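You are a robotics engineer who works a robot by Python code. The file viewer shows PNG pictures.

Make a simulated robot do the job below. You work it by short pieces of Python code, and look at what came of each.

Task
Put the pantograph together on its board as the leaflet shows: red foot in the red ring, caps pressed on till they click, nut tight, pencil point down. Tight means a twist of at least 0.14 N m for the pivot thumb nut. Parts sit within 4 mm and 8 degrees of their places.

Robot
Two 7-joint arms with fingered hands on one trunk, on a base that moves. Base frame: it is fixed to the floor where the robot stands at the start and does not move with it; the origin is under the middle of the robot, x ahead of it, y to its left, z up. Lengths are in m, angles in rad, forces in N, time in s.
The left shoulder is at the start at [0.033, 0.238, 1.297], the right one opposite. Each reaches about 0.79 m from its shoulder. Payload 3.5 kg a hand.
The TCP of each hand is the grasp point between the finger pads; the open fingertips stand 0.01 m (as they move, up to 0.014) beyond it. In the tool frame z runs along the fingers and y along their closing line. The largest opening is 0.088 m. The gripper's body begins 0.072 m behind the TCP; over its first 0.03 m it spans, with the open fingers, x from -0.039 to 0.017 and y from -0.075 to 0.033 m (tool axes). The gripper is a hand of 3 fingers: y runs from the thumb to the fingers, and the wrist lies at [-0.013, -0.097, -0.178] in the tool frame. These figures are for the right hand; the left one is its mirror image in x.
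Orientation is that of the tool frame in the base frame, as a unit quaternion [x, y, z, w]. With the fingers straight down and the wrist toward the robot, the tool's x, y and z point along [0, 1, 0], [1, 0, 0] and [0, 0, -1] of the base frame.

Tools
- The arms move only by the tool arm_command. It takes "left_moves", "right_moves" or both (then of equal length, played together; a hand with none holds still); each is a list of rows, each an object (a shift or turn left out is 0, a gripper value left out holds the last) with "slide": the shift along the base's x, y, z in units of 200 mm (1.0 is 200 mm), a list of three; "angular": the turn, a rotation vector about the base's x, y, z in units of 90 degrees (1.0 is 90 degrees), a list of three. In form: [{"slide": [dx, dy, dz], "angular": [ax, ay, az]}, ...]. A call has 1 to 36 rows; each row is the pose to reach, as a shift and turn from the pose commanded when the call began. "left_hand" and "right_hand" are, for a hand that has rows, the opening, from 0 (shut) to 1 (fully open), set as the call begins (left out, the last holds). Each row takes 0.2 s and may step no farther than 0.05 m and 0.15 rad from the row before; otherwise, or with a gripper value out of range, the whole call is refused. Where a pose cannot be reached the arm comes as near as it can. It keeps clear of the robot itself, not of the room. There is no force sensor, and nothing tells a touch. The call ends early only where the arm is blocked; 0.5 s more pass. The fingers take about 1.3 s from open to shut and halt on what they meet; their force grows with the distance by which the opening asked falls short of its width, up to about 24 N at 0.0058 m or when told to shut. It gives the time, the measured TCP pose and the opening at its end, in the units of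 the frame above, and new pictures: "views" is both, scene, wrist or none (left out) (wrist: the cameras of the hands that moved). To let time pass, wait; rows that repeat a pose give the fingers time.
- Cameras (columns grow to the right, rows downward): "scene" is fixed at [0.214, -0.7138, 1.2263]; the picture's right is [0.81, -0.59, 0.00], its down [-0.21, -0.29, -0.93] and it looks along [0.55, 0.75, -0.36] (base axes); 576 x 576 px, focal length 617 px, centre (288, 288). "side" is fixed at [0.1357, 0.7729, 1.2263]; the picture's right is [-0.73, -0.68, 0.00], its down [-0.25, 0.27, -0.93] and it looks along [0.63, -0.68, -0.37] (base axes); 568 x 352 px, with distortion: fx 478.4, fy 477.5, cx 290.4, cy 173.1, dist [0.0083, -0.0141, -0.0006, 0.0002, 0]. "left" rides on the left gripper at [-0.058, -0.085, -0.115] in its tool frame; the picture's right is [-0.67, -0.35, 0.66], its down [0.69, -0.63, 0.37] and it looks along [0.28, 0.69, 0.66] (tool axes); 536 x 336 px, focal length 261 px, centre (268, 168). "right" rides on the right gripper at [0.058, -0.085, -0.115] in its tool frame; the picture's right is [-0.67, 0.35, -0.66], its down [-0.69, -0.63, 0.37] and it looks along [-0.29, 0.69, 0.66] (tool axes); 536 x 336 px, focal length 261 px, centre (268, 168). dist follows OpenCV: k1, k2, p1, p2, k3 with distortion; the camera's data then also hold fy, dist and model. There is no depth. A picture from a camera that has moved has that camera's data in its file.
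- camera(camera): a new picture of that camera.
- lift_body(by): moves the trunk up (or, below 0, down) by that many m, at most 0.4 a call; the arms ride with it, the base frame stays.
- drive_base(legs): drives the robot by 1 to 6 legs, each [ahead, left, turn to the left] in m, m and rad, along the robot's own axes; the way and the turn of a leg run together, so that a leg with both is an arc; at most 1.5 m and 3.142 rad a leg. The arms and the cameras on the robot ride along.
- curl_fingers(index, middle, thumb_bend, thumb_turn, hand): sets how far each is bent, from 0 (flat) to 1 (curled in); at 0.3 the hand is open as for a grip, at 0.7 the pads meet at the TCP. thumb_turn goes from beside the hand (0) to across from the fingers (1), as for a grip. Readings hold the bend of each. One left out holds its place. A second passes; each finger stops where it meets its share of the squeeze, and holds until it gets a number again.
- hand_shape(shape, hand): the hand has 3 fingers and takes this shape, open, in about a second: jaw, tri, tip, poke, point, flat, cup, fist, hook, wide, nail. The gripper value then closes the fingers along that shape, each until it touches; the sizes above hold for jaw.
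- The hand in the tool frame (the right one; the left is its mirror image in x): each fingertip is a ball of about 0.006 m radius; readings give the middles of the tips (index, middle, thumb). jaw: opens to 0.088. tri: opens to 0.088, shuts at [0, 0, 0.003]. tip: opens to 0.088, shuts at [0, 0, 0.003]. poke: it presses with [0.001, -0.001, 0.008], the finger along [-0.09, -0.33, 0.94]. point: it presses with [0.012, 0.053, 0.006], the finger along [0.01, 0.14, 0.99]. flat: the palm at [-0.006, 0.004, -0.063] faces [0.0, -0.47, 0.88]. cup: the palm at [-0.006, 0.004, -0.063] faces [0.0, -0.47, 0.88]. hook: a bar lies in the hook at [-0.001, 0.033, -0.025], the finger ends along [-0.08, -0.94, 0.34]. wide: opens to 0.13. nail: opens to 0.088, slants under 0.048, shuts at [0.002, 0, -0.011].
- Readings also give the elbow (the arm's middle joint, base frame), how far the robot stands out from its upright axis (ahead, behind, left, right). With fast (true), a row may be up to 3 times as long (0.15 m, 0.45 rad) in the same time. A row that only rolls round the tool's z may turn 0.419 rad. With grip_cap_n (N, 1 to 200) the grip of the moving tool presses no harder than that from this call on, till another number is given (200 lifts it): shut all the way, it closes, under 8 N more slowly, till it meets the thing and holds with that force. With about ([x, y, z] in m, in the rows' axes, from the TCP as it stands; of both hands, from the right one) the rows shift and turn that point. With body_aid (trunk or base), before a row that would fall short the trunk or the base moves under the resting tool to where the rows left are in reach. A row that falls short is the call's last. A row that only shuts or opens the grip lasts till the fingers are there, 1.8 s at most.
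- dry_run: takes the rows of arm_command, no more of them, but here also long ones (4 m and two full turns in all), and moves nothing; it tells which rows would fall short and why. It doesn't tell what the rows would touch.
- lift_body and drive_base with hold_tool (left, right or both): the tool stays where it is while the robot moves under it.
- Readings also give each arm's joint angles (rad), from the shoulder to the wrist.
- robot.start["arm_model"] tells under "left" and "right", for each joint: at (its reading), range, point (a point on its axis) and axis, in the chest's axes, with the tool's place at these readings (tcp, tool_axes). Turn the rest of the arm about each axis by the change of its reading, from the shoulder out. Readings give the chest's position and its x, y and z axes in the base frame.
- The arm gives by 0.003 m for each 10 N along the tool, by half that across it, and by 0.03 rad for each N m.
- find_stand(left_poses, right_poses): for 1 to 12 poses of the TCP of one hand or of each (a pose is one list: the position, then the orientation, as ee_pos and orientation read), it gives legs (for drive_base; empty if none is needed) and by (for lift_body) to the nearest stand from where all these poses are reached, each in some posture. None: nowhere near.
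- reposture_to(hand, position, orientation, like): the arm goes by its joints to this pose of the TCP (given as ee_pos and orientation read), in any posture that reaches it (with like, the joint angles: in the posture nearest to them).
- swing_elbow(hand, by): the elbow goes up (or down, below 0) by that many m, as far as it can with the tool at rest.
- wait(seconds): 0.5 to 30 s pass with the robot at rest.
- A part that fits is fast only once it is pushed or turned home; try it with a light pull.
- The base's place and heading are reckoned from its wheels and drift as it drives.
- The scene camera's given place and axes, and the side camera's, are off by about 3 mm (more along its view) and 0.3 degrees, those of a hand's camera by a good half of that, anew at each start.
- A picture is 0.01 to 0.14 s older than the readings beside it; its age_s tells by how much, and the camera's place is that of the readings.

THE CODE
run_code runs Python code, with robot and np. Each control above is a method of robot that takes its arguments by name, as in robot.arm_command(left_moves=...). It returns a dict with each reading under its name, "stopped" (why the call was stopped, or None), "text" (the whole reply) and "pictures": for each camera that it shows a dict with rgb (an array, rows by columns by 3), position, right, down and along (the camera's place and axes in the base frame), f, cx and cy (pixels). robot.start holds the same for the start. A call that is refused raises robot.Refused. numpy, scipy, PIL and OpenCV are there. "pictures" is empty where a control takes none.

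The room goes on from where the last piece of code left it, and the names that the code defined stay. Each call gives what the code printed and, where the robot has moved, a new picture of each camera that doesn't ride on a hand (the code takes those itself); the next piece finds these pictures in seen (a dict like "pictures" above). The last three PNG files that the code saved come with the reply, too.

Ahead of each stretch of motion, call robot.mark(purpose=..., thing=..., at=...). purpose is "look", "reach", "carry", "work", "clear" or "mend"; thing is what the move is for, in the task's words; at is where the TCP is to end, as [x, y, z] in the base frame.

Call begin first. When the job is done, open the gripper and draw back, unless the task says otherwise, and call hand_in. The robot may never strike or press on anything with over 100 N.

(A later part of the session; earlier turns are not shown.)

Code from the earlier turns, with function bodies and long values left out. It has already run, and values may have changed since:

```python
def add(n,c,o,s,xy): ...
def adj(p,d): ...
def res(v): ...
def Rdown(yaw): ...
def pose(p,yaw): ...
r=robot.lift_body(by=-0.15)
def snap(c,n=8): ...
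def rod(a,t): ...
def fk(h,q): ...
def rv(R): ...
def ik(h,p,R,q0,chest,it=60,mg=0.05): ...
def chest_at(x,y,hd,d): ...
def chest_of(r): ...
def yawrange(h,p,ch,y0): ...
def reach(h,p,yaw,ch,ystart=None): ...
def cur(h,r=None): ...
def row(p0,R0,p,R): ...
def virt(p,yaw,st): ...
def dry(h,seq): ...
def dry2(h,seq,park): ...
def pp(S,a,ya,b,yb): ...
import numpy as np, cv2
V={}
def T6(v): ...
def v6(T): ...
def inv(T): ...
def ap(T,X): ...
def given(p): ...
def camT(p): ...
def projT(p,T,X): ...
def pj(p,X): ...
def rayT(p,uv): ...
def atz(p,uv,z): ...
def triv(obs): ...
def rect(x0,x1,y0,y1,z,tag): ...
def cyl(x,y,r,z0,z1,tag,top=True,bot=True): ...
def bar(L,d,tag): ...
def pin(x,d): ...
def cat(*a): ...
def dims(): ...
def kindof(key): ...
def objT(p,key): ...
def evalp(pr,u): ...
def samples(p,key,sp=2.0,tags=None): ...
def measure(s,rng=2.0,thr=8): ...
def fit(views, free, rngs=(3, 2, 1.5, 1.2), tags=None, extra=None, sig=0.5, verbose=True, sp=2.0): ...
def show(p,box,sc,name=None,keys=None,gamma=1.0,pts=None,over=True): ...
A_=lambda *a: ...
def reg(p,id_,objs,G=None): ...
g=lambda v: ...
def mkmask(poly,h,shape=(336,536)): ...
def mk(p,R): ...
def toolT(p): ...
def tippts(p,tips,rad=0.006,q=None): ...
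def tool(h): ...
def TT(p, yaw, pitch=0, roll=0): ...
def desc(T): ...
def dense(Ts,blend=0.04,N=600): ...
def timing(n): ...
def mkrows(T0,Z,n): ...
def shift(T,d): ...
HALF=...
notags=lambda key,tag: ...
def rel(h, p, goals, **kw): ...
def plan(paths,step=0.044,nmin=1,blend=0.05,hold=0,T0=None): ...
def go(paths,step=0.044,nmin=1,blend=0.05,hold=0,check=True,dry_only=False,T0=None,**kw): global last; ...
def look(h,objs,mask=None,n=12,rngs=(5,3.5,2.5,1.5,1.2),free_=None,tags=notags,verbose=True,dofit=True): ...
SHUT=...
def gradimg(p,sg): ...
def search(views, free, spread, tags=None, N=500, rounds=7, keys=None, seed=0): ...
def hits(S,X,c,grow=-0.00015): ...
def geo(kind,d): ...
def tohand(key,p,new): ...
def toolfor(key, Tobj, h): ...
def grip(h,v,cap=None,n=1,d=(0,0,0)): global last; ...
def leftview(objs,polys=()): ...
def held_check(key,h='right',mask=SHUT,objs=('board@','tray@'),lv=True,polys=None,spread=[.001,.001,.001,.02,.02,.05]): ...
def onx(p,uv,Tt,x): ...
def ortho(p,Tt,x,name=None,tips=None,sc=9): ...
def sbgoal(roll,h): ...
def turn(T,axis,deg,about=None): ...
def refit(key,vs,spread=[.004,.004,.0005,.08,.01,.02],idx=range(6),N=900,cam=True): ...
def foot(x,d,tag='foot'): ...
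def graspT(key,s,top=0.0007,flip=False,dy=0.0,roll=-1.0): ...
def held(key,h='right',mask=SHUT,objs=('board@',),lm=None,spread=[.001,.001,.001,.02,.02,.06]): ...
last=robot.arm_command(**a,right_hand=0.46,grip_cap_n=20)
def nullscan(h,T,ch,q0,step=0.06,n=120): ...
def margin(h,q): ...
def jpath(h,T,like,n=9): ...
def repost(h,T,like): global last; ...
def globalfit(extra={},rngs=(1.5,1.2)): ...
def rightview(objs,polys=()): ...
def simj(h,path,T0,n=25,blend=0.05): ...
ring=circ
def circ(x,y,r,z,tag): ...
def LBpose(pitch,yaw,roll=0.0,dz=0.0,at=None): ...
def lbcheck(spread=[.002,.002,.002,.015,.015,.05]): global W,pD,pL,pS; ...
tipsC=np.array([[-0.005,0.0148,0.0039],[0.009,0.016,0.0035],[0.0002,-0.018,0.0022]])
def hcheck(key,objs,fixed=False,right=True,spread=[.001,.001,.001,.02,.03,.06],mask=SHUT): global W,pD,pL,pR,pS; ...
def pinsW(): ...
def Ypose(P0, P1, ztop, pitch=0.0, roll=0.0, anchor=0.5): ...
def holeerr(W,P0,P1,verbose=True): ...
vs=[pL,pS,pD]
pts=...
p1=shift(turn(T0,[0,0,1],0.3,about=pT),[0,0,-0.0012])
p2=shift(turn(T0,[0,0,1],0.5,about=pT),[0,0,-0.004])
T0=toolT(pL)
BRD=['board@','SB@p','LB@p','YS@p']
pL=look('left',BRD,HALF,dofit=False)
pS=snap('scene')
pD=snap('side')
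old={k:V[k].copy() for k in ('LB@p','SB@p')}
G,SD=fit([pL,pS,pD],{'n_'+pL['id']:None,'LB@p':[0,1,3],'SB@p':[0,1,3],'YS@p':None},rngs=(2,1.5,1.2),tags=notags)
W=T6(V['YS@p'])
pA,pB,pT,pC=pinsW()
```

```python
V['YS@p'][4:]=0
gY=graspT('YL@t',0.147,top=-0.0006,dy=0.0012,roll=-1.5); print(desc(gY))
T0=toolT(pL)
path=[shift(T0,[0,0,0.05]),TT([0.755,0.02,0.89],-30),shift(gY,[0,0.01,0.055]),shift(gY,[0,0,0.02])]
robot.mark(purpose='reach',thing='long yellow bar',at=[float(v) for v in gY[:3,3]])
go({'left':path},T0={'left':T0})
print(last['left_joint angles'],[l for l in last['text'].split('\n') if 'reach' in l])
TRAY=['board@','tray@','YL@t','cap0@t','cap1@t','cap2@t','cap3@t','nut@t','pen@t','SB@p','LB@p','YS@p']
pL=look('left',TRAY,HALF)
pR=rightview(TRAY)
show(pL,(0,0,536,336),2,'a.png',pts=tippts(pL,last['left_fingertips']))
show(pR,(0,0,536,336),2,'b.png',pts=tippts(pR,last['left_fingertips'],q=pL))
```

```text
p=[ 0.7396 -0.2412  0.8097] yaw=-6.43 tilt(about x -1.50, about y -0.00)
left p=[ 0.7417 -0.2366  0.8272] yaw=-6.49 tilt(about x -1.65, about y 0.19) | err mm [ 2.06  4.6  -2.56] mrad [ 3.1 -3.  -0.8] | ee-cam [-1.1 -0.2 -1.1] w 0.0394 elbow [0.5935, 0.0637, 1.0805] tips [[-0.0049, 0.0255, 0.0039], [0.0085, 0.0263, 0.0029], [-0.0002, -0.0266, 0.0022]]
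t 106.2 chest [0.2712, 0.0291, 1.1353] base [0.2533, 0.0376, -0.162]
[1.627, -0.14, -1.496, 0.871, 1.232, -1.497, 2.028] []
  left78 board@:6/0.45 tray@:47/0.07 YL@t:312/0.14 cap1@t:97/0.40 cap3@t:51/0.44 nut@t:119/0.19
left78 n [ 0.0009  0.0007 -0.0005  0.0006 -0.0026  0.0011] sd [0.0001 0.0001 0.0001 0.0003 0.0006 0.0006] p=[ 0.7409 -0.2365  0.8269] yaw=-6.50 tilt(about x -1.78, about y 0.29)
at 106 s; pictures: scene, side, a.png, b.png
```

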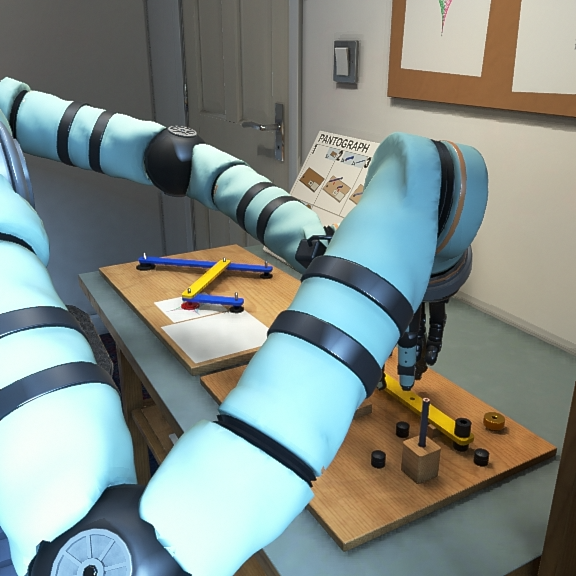

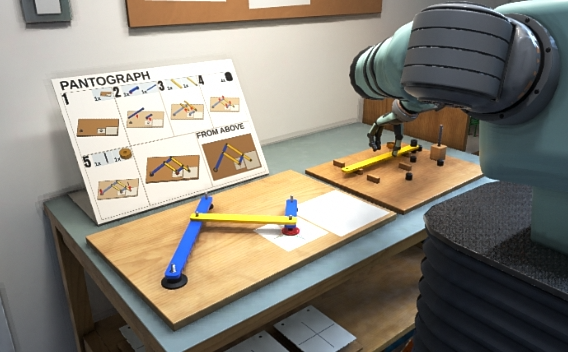

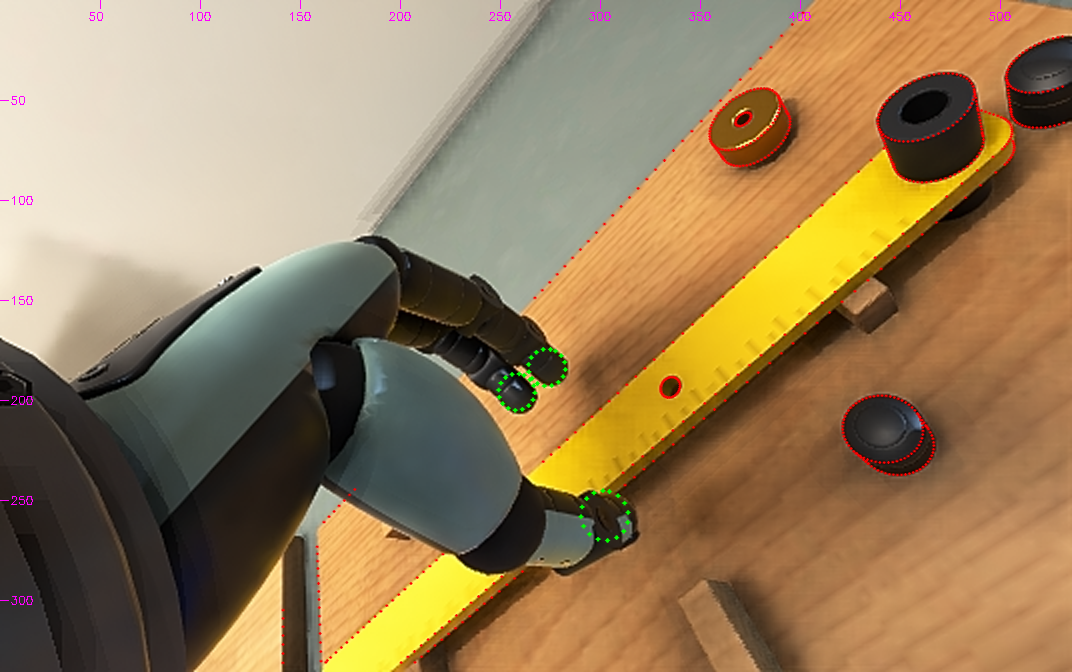

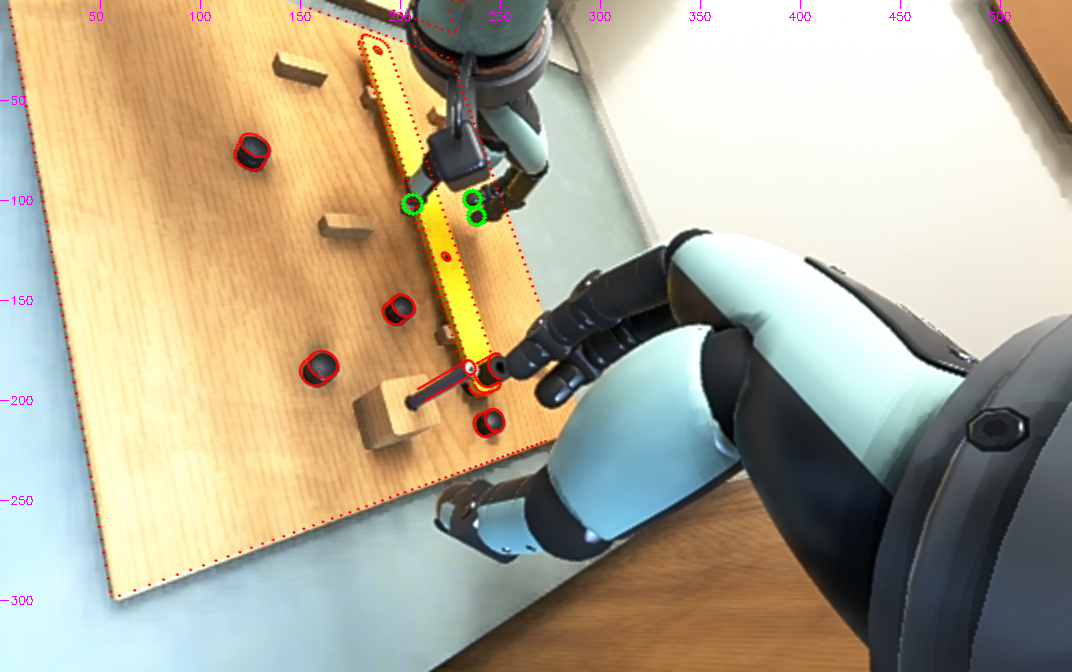

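```python
Y=T6(V['YL@t']); c=ap(Y,[0.2592,0,0])
pts=[pj(pL,x) for x in ring(c+[0,0,-0.0145],0.0087,40)+ring(c+[0,0,0.016],0.0037,20)]
show(pL,(425,20,536,125),9,'a.png',over=False,pts=pts,gamma=0.6)
pS=snap('scene'); reg(pS,None,TRAY)
pts=[pj(pS,x) for x in ring(c+[0,0,-0.0145],0.0087,30)+ring(c+[0,0,0.016],0.0037,12)]
show(pS,(400,390,520,480),9,'b.png',over=False,pts=pts,gamma=0.6)
show(pL,(340,30,410,95),14,'c.png',over=False,gamma=0.6)
```

```text
at 106 s; pictures: a.png, b.png, c.png
```

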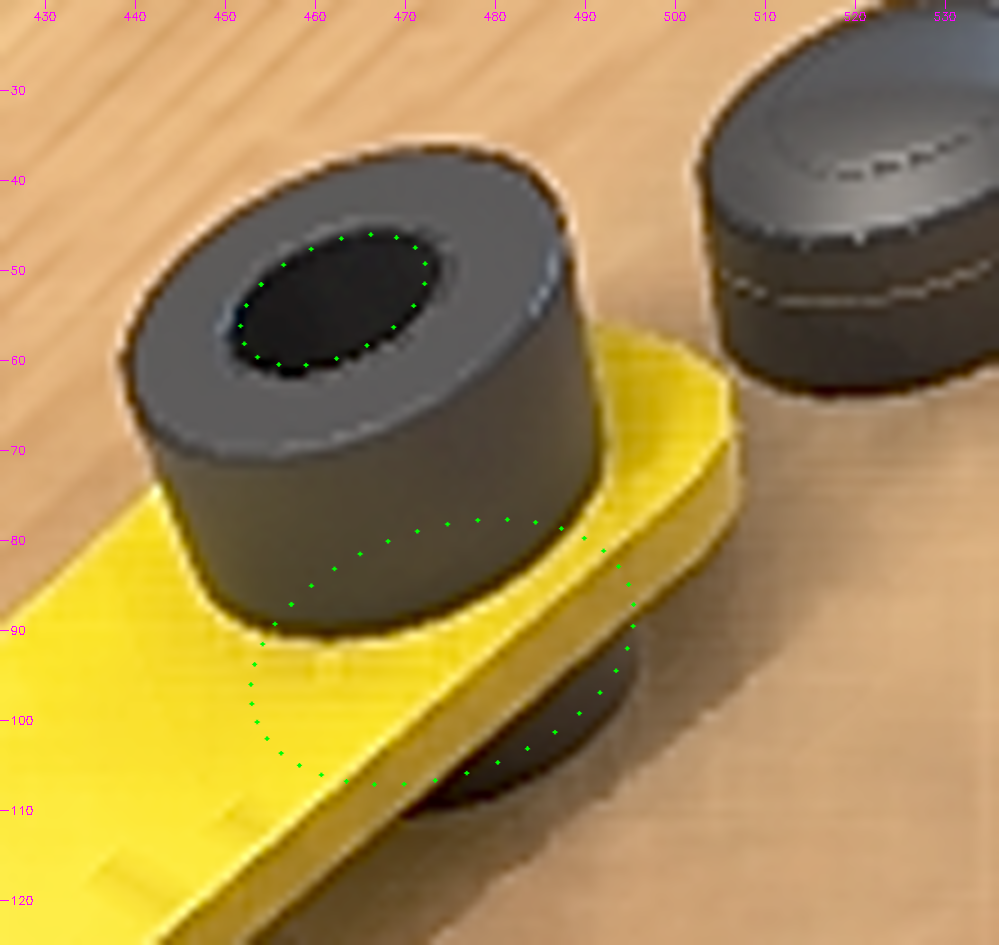

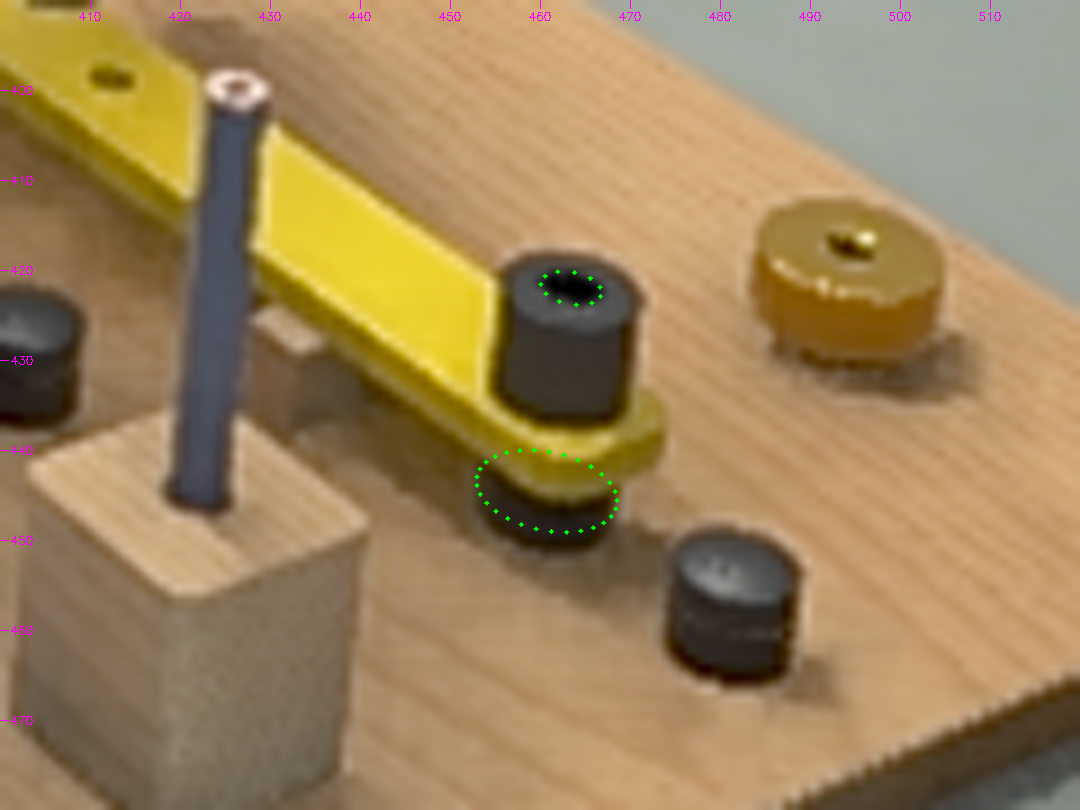

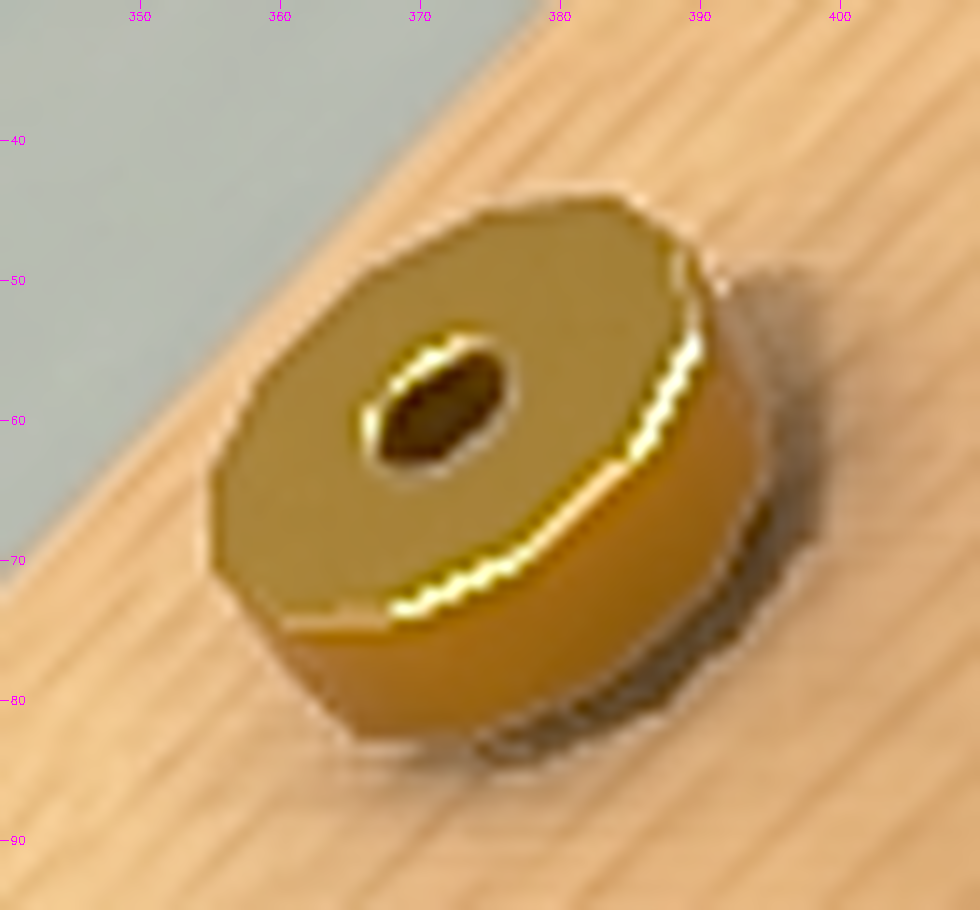

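```python
gY=graspT('YL@t',0.148,top=-0.0006,dy=0.0012,roll=-1.5); print(desc(gY))
T0=toolT(pL)
go({'left':[shift(gY,[0,0,0.008]),gY]},T0={'left':T0},nmin=4,blend=0.005)
pL=look('left',TRAY,HALF)
print(ap(inv(T6(V['YL@t']))@toolT(pL),tipsC))
show(pL,(0,0,536,336),2,'a.png',pts=tippts(pL,last['left_fingertips']))
```

```text
p=[ 0.7395 -0.2422  0.8097] yaw=-6.43 tilt(about x -1.50, about y -0.00)
left p=[ 0.7393 -0.2442  0.812 ] yaw=-6.49 tilt(about x -1.28, about y -0.17) | err mm [-0.21 -2.07  2.21] mrad [-2.6  4.1 -1.2] | ee-cam [-0.6 -1.2 -1.4] w 0.0394 elbow [0.5793, 0.0523, 1.0697] tips [[-0.0049, 0.0255, 0.0039], [0.0085, 0.0263, 0.0029], [-0.0002, -0.0266, 0.0022]]
t 107.3 chest [0.2712, 0.0291, 1.1353] base [0.2533, 0.0376, -0.162]
  left80 board@:1/0.23 tray@:32/0.05 YL@t:315/0.15 cap1@t:101/0.40 cap3@t:100/0.35 nut@t:118/0.18
left80 n [ 0.0009  0.0006  0.0003 -0.0006 -0.0029  0.0003] sd [0.0001 0.0001 0.0001 0.0003 0.0005 0.0006] p=[ 0.7391 -0.244   0.8112] yaw=-6.42 tilt(about x -1.42, about y -0.10)
[[ 0.1549  0.0159 -0.0026]
 [ 0.1409  0.017  -0.0022]
 [ 0.1497 -0.017  -0.0017]]
at 107 s; pictures: scene, side, a.png
```

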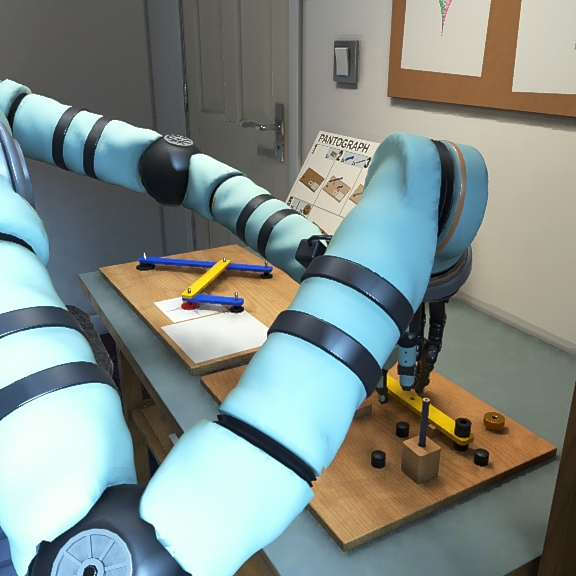

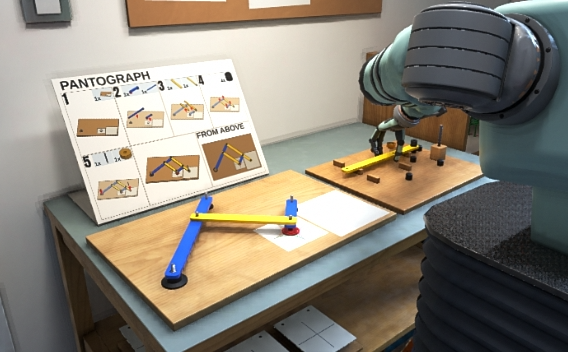

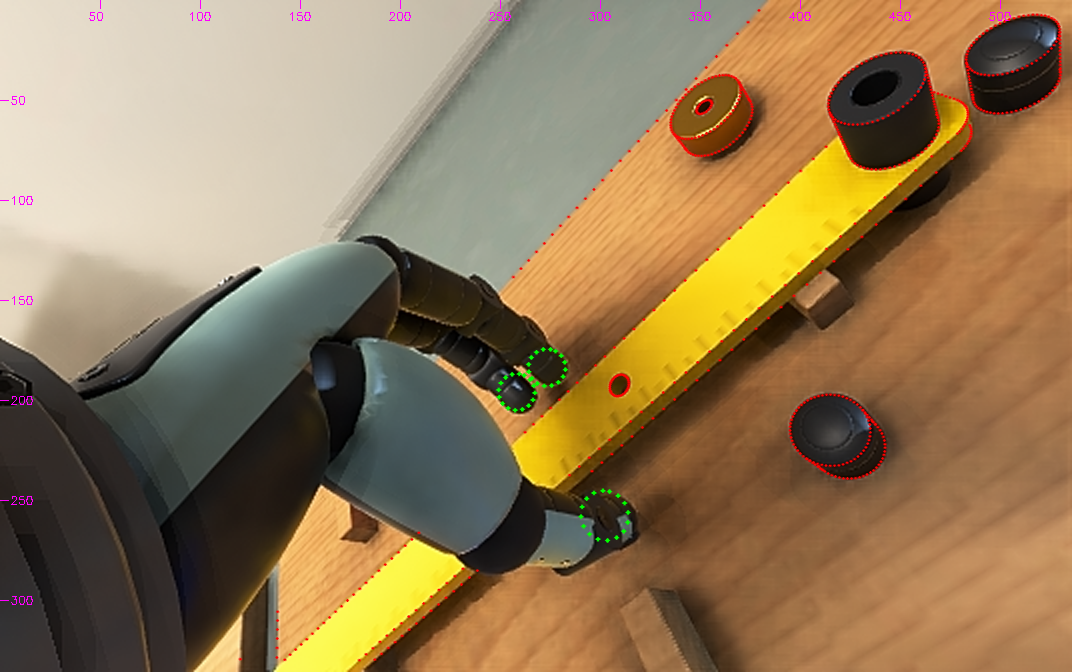

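```python
grip('left',0.205,cap=5,n=7,d=(0.0,0.0012,-0.0017))
OT=[k for k in TRAY if k!='YL@t']
V['YL@g']=V['YL@t'].copy()
pL=look('left',OT+['YL@g'],SHUT,dofit=False); pR=rightview(OT+['YL@g'],polys=[[(200,0),(280,0),(280,115),(200,115)]])
W=refit('YL@g',[pL,pR],spread=[.003,.002,.0005,.03,.005,.03],N=600)
print(v6(W)-V['YL@t'],desc(toolT(pL)))
print(ap(inv(W)@toolT(pL),last['left_fingertips'])); print(ap(inv(W)@toolT(pL),tipsC))
print(tohand('YL@g',pL,'YL@L'))
show(pL,(0,0,536,336),2,'a.png',pts=tippts(pL,last['left_fingertips']))
```

```text
grip left 0.0186 [[-0.0056, 0.0148, 0.0022], [0.0093, 0.0161, 0.0028], [0.0005, -0.0162, 0.0017]] None t 108.9
  left81 YL@g:312/0.18
  right82 YL@g:150/0.18
YL@g score 0.55 [ 0.7581 -0.0954  0.8101] [-98.0061  -0.089    0.2922] sd [0.0002 0.0001 0.0003 0.0009 0.0012 0.0029]
[ 0.0032 -0.0004 -0.0003 -0.0275 -0.0016  0.0051] p=[ 0.7384 -0.2429  0.8097] yaw=-6.43 tilt(about x -1.47, about y -0.07)
[[ 0.154   0.016  -0.0025]
 [ 0.1391  0.0169 -0.0031]
 [ 0.1488 -0.0152 -0.0027]]
[[ 0.1534  0.016  -0.0042]
 [ 0.1394  0.0168 -0.0038]
 [ 0.1491 -0.0169 -0.0032]]
[ 0.0024  0.1486  0.0019 -1.6003 -0.0003 -0.0174]
at 109 s; pictures: scene, side, a.png
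```

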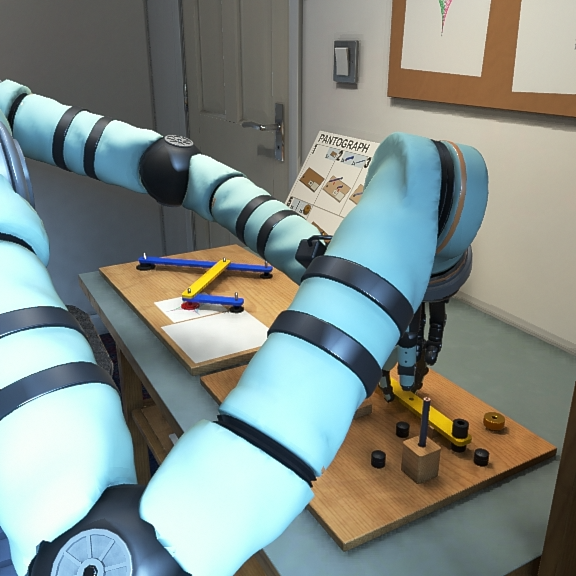

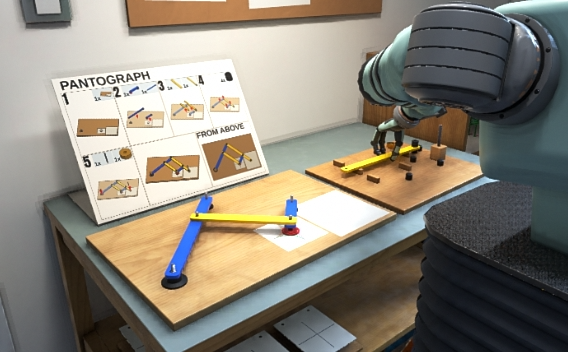

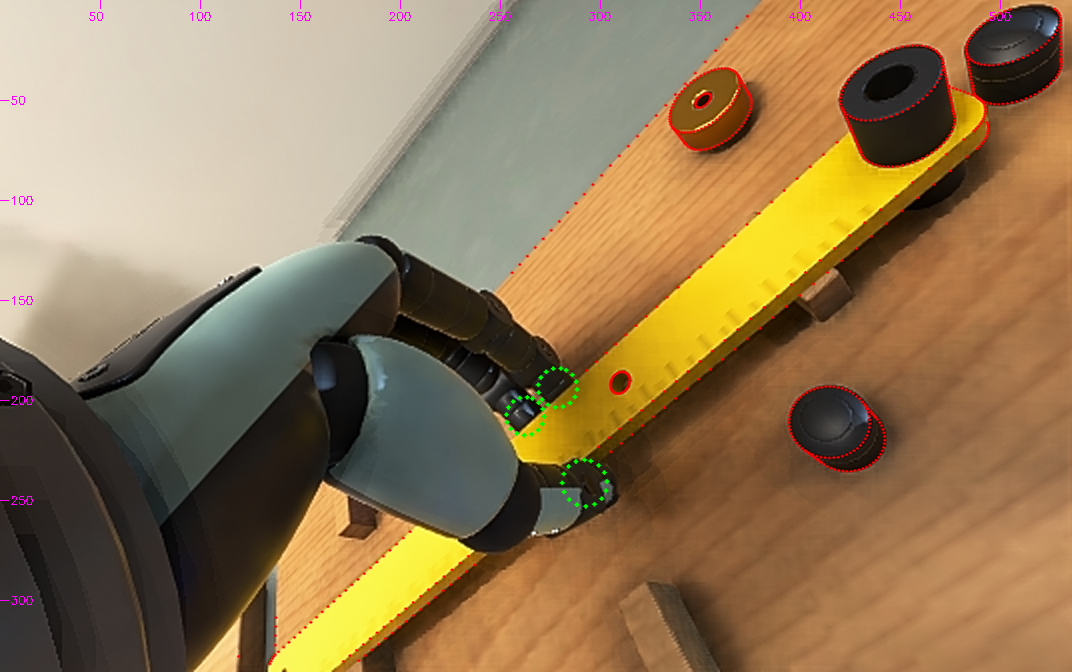

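```python
robot.mark(purpose='carry',thing='long yellow bar',at=[0.742,0.147,0.82])
T0=toolT(pL)
go({'left':[shift(T0,[0,0,0.014])]},T0={'left':T0},nmin=3)
hcheck('YL@L',OT,right=True)
```

```text
left p=[ 0.7398 -0.2433  0.8251] yaw=-6.49 tilt(about x -1.35, about y -0.12) | err mm [ 1.43 -0.42  1.41] mrad [-0.5  2.2 -1.1] | ee-cam [-0.6  0.   0.2] w 0.0188 elbow [0.5869, 0.0546, 1.0757] tips [[-0.0057, 0.0147, 0.0032], [0.0106, 0.0166, 0.0024], [0.0005, -0.0162, 0.0017]]
t 109.9 chest [0.2713, 0.0291, 1.1353] base [0.2533, 0.0376, -0.162]
  left83 YL@L:324/0.17
  right84 YL@L:158/0.19
YL@L score 0.51 [ 0.7625 -0.0962  0.8127] [-99.5717  -4.5468   0.104 ] sd [0.0001 0.     0.0001 0.0006 0.0008 0.0029]
in-hand change mm [  3.61  -0.4  -11.86] deg [-1.45 -4.43 -0.18] p=[ 0.739  -0.2429  0.8242] yaw=-6.44 tilt(about x -1.45, about y -0.13)
[[ 0.1536  0.0162 -0.0035]
 [ 0.1374  0.0172 -0.0014]
 [ 0.1492 -0.015  -0.0024]]
at 110 s; pictures: scene, side, a.png
```

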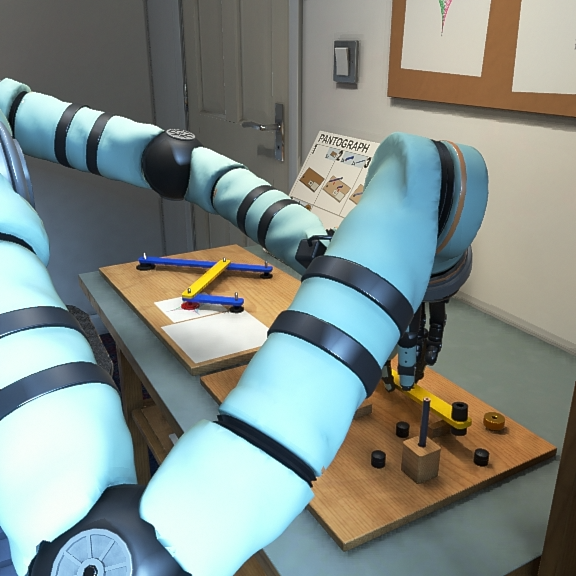

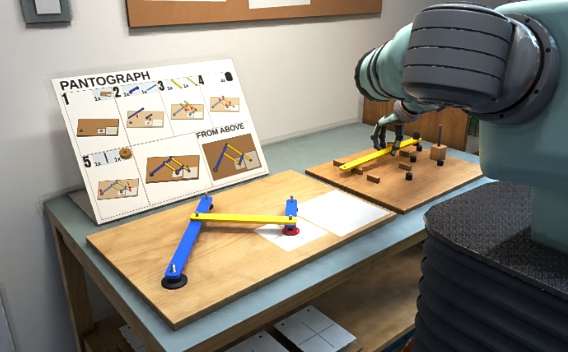

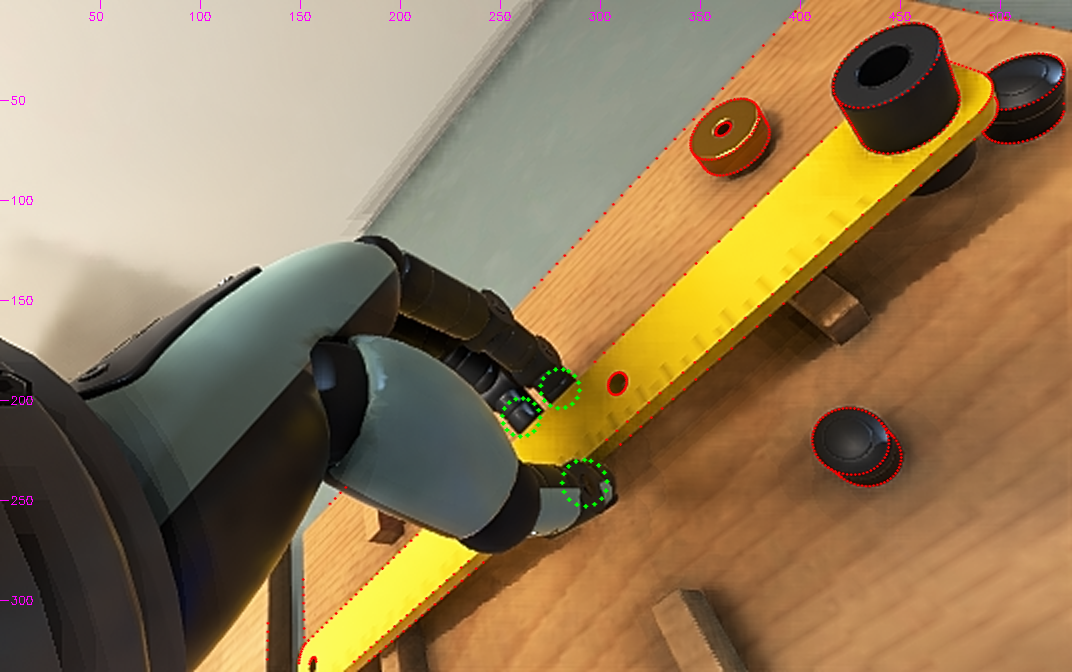

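```python
robot.mark(purpose='mend',thing='long yellow bar',at=[0.74,-0.231,0.8097])
T0=toolT(pL)
go({'left':[shift(T0,[0,0,-0.0142])]},T0={'left':T0},nmin=4)
grip('left',0.36,cap=20)
V['YL@t']=v6(W); V['YL@t'][2]=0.8103; V['YL@t'][4:]=0
pL=look('left',TRAY,HALF,dofit=False); pR=rightview(TRAY,polys=[[(200,0),(280,0),(280,115),(200,115)]])
W=refit('YL@t',[pL,pR],spread=[.005,.003,.0005,.03,.005,.01],N=800)
print(desc(toolT(pL))); print(ap(inv(W)@toolT(pL),last['left_fingertips']));print(ap(inv(W)@toolT(pL),tipsC))
show(pL,(0,0,536,336),2,'a.png',pts=tippts(pL,last['left_fingertips']))
```

```text
left p=[ 0.7397 -0.2439  0.8113] yaw=-6.43 tilt(about x -1.41, about y -0.16) | err mm [ 0.73 -1.05  1.21] mrad [-0.5  0.9  0.1] | ee-cam [-0.6 -0.2 -1.4] w 0.0189 elbow [0.5807, 0.0543, 1.0671] tips [[-0.0056, 0.0145, 0.003], [0.0098, 0.0149, 0.0029], [-0.0003, -0.0166, 0.0014]]
t 111.2 chest [0.2712, 0.0291, 1.1353] base [0.2533, 0.0376, -0.162]
grip left 0.0299 [[-0.0059, 0.0214, 0.0036], [0.0103, 0.0218, 0.0036], [0.0009, -0.0221, 0.0037]] None t 112.3
  left85 YL@t:325/0.16
  right86 YL@t:146/0.17
YL@t score 0.55 [ 0.7605 -0.0958  0.8103] [-98.7059  -0.0514   0.2093] sd [0.0002 0.0001 0.0002 0.0008 0.0011 0.0028]
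p=[ 0.7394 -0.243   0.8108] yaw=-6.45 tilt(about x -1.46, about y -0.10)
[[ 0.1538  0.0231 -0.0028]
 [ 0.1376  0.0229 -0.0028]
 [ 0.1487 -0.0206 -0.0038]]
[[ 0.1531  0.0165 -0.0032]
 [ 0.1391  0.0171 -0.0028]
 [ 0.1492 -0.0165 -0.0022]]
at 112 s; pictures: scene, side, a.png
```

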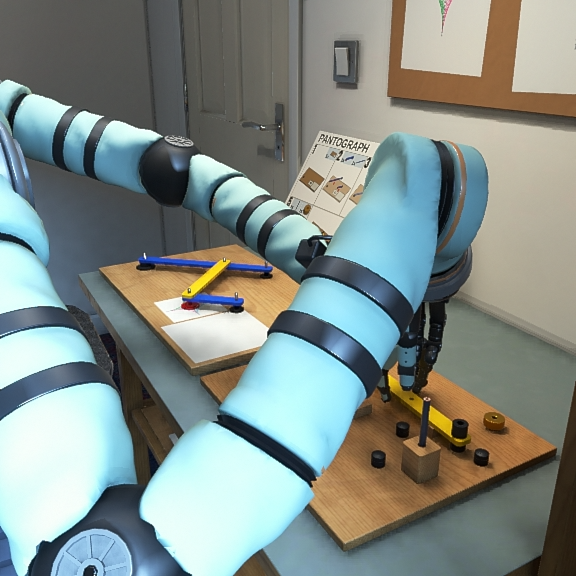

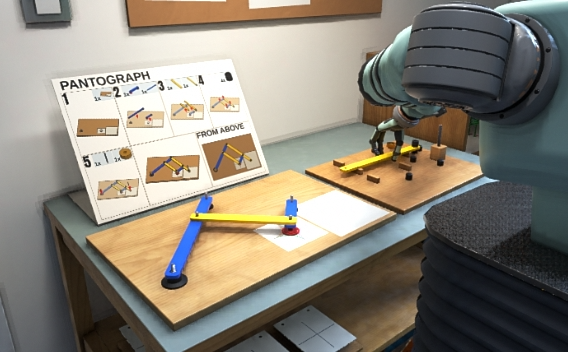

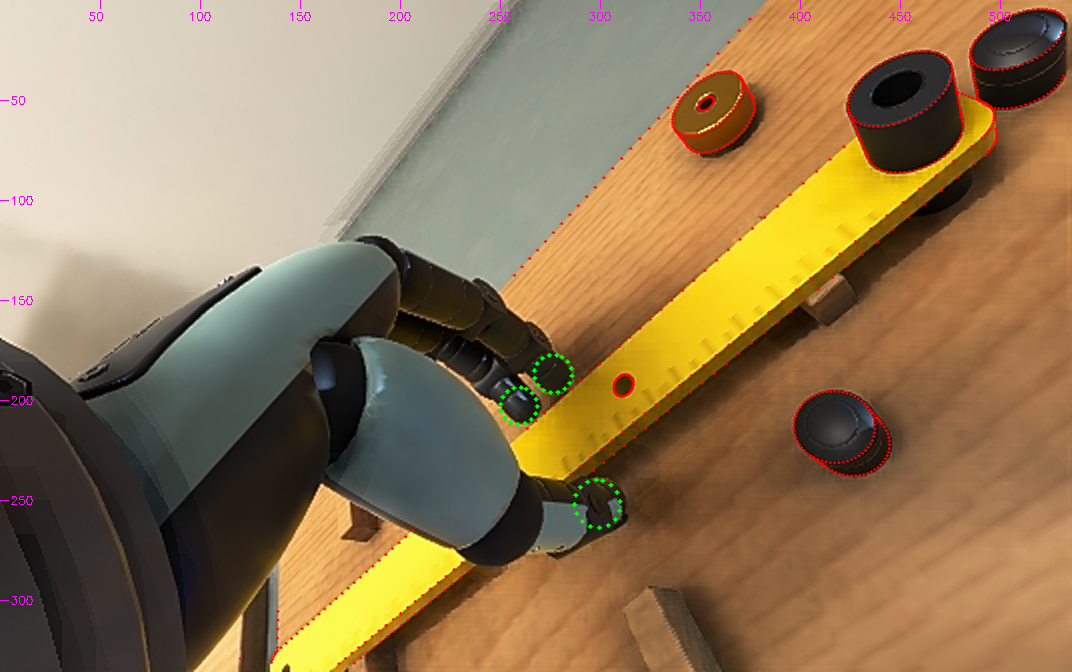

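```python
V['YL@t'][4:]=0
gY=graspT('YL@t',0.135,top=-0.0008,dy=0.001,roll=-1.5); gY=turn(gY,[0,0,1],1.5); print(desc(gY))
robot.mark(purpose='mend',thing='long yellow bar',at=[float(v) for v in gY[:3,3]])
T0=toolT(pL)
go({'left':[gY]},T0={'left':T0},nmin=3)
pL=look('left',TRAY,HALF)
print(ap(inv(T6(V['YL@t']))@toolT(pL),tipsC))
```

```text
p=[ 0.741  -0.2294  0.8095] yaw=-7.21 tilt(about x -1.50, about y 0.00)
left p=[ 0.7408 -0.229   0.8105] yaw=-7.01 tilt(about x -1.30, about y 0.01) | err mm [-0.22  0.37  0.97] mrad [0.5 3.4 3.4] | ee-cam [ 0.2 -0.4  0. ] w 0.0299 elbow [0.5967, 0.0692, 1.075] tips [[-0.0059, 0.0214, 0.0036], [0.0103, 0.0218, 0.0036], [0.0009, -0.0221, 0.0037]]
t 113.4 chest [0.2711, 0.0291, 1.1353] base [0.2533, 0.0376, -0.162]
  left87 board@:2/0.54 tray@:30/0.04 YL@t:320/0.14 cap1@t:96/0.28 cap3@t:7/0.44 nut@t:117/0.27
left87 n [ 0.0013  0.0014  0.0003 -0.0016 -0.0014  0.0011] sd [0.0001 0.0001 0.0001 0.0003 0.0006 0.0005] p=[ 0.74   -0.2287  0.809 ] yaw=-6.96 tilt(about x -1.43, about y -0.03)
[[ 0.1391  0.0149 -0.0048]
 [ 0.125   0.0156 -0.0044]
 [ 0.1349 -0.0181 -0.0039]]
at 113 s; pictures: scene, side
```

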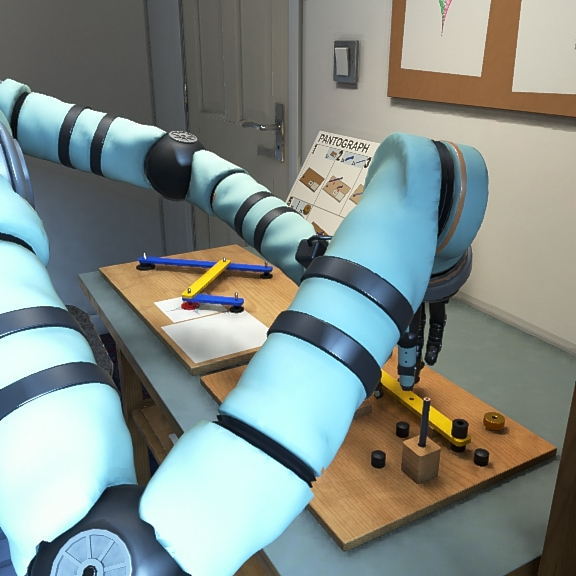

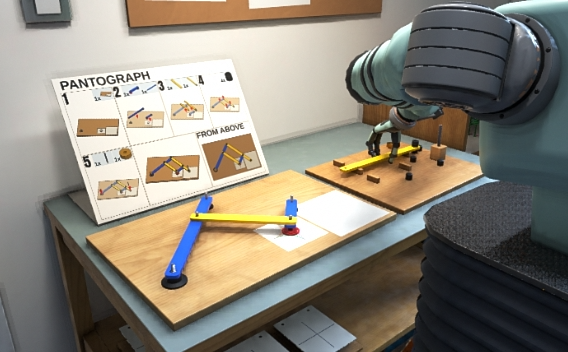

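```python
grip('left',0.193,cap=5,n=5)
V['YL@g']=V['YL@t'].copy()
pL=look('left',OT+['YL@g'],SHUT,dofit=False); pR=rightview(OT+['YL@g'],polys=[[(200,0),(280,0),(280,105),(200,105)]])
W=refit('YL@g',[pL,pR],spread=[.003,.002,.0005,.03,.005,.03],N=600)
print(v6(W)-V['YL@t'],desc(toolT(pL)))
print(ap(inv(W)@toolT(pL),last['left_fingertips']))
print(tohand('YL@g',pL,'YL@L'))
show(pL,(0,0,536,336),2,'a.png',pts=tippts(pL,last['left_fingertips']))
```

```text
grip left 0.0212 [[-0.0052, 0.0156, 0.0036], [0.0096, 0.0174, 0.0033], [-0.0004, -0.0151, 0.0023]] None t 114.9
  left88 YL@g:304/0.13
  right89 YL@g:156/0.21
YL@g score 0.56 [ 0.7591 -0.0954  0.8109] [-98.0306   0.094   -0.1639] sd [0.0001 0.0001 0.0001 0.0006 0.0007 0.0029]
[-0.0013  0.0004  0.0006  0.0118  0.0016 -0.0029] p=[ 0.7401 -0.2287  0.8089] yaw=-6.91 tilt(about x -1.33, about y -0.02)
[[ 0.1396  0.0155 -0.005 ]
 [ 0.1247  0.017  -0.0046]
 [ 0.1354 -0.0153 -0.0045]]
[ 0.0022  0.1344  0.0034 -1.5923  0.0023 -0.0228]
at 115 s; pictures: scene, side, a.png
```

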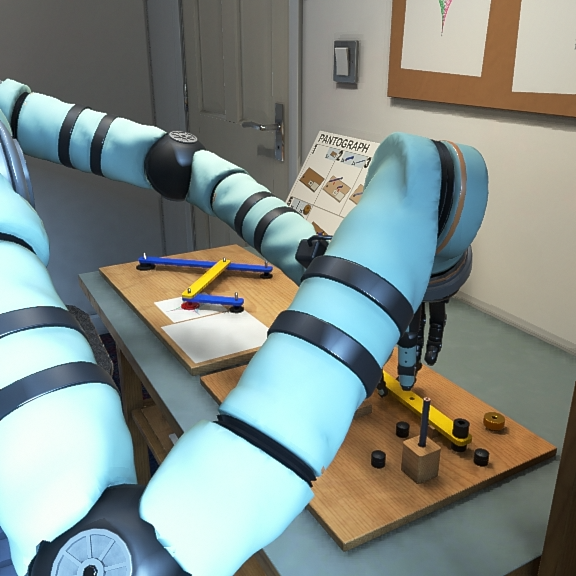

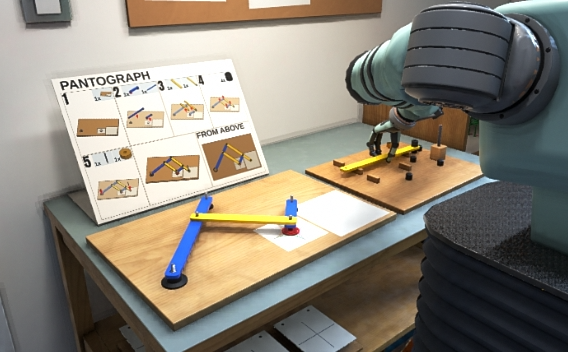

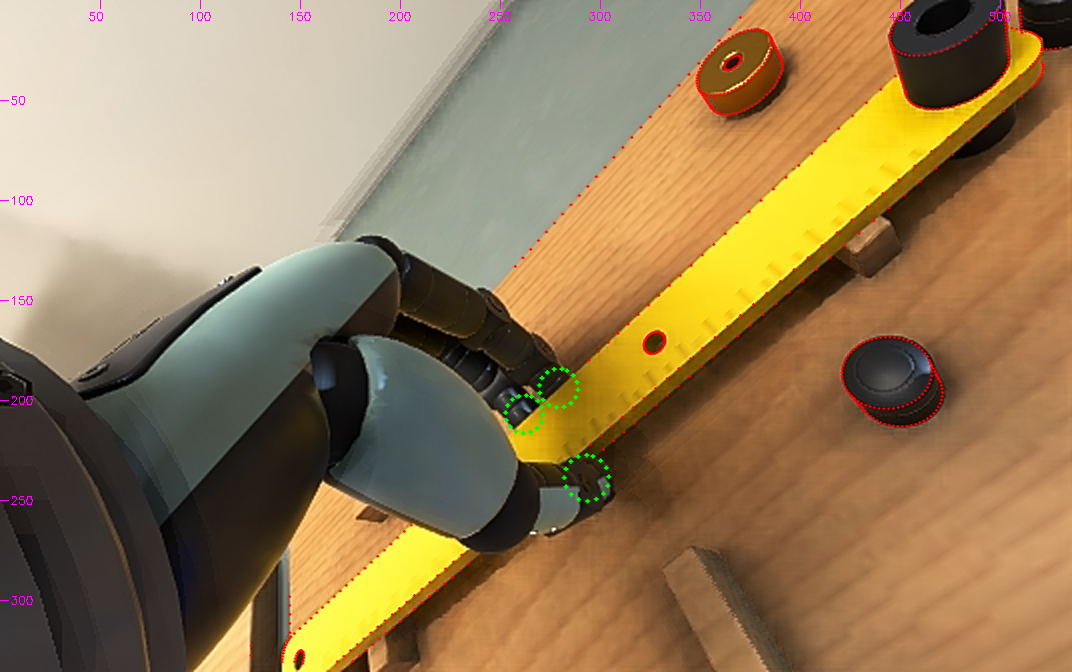

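```python
robot.mark(purpose='carry',thing='long yellow bar',at=[0.752,0.155,0.82])
T0=toolT(pL)
go({'left':[shift(T0,[0,0,0.014])]},T0={'left':T0},nmin=3)
hcheck('YL@L',OT,right=True)
```

```text
left p=[ 0.7424 -0.23    0.8243] yaw=-7.06 tilt(about x -1.38, about y -0.09) | err mm [ 2.31 -1.31  1.38] mrad [-1.3 -0.7 -2.6] | ee-cam [-1.2 -1.2 -2.5] w 0.0212 elbow [0.5959, 0.0688, 1.0788] tips [[-0.0052, 0.0156, 0.0036], [0.0096, 0.0174, 0.0033], [-0.0004, -0.0151, 0.0023]]
t 115.8 chest [0.2713, 0.0292, 1.1353] base [0.2533, 0.0376, -0.162]
  left90 YL@L:317/0.16
  right91 YL@L:172/0.19
YL@L score 0.55 [ 0.7611 -0.0973  0.8304] [-98.2132   2.6712  -0.2162] sd [0.0001 0.0001 0.0001 0.0005 0.0007 0.0029]
in-hand change mm [ 0.46 -0.41  6.07] deg [-0.22  2.57 -0.2 ] p=[ 0.7417 -0.2302  0.8223] yaw=-6.93 tilt(about x -1.47, about y -0.03)
[[ 0.1395  0.0156 -0.0047]
 [ 0.1247  0.0171 -0.0051]
 [ 0.1354 -0.0152 -0.0045]]
at 116 s; pictures: scene, side, a.png
```

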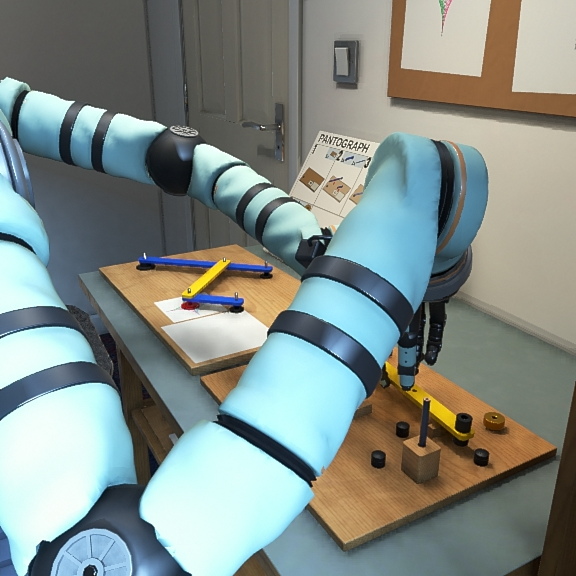

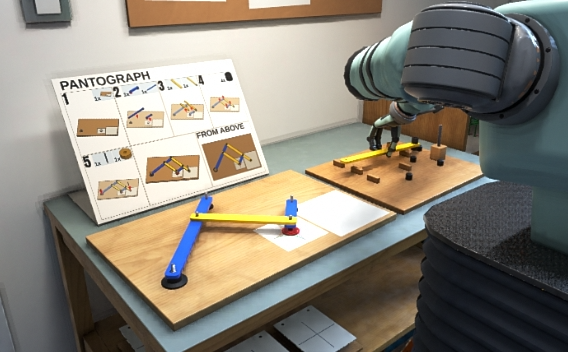

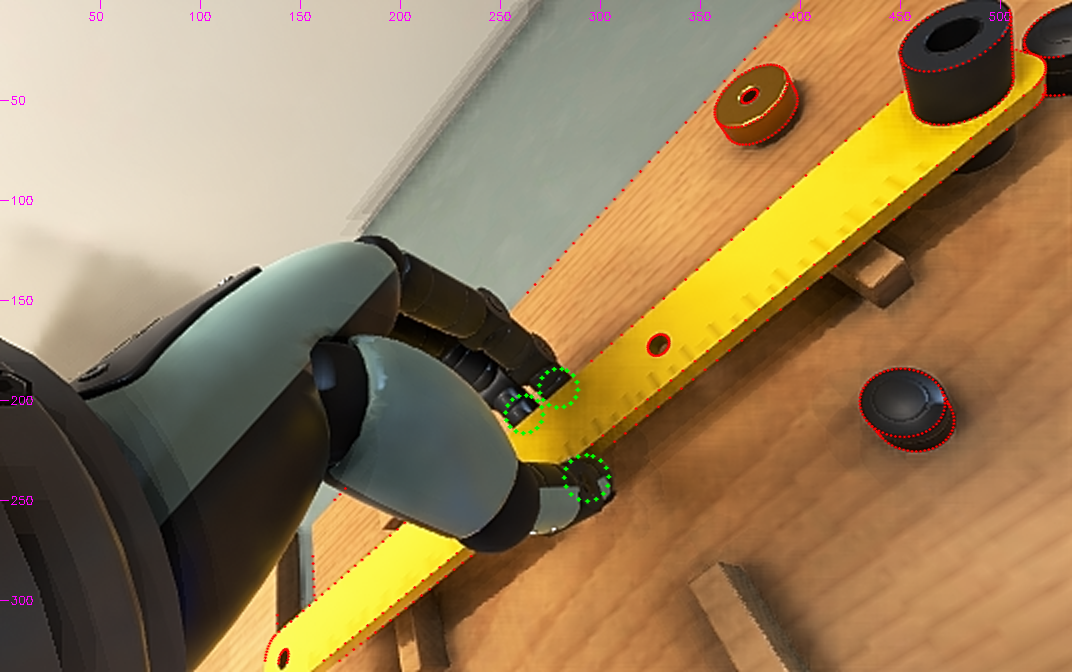

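```python
r=robot.camera(camera='left'); print(r['time'])
last=robot.wait(seconds=0.8); print(last['time'],last['left_grip_width'],last['left_fingertips'])
hcheck('YL@L',OT,right=True)
```

```text
Traceback (most recent call last):
  File "code110", line 1, in <module>
    r=robot.camera(camera='left'); print(r['time'])
                                         ~^^^^^^^^
KeyError: 'time'
at 116 s; pictures: none, as the robot has not moved
```

```python
last=robot.wait(seconds=0.8); print(last['time'],last['left_grip_width'],last['left_fingertips'])
hcheck('YL@L',OT,right=True)
```

```text
116.6 0.0212 [[-0.0052, 0.0156, 0.0036], [0.0096, 0.0174, 0.0033], [-0.0004, -0.0151, 0.0023]]
  left92 YL@L:316/0.16
  right93 YL@L:170/0.22
YL@L score 0.55 [ 0.7611 -0.0971  0.8294] [-98.2265   2.315   -0.2556] sd [0.0001 0.0001 0.0001 0.0006 0.0007 0.0028]
in-hand change mm [ 0.01  0.1  -0.83] deg [-0.   -0.35 -0.01] p=[ 0.7416 -0.2301  0.8222] yaw=-6.94 tilt(about x -1.45, about y -0.03)
[[ 0.1395  0.0156 -0.0047]
 [ 0.1247  0.0171 -0.005 ]
 [ 0.1354 -0.0152 -0.0045]]
at 117 s; pictures: scene, side, a.png
```

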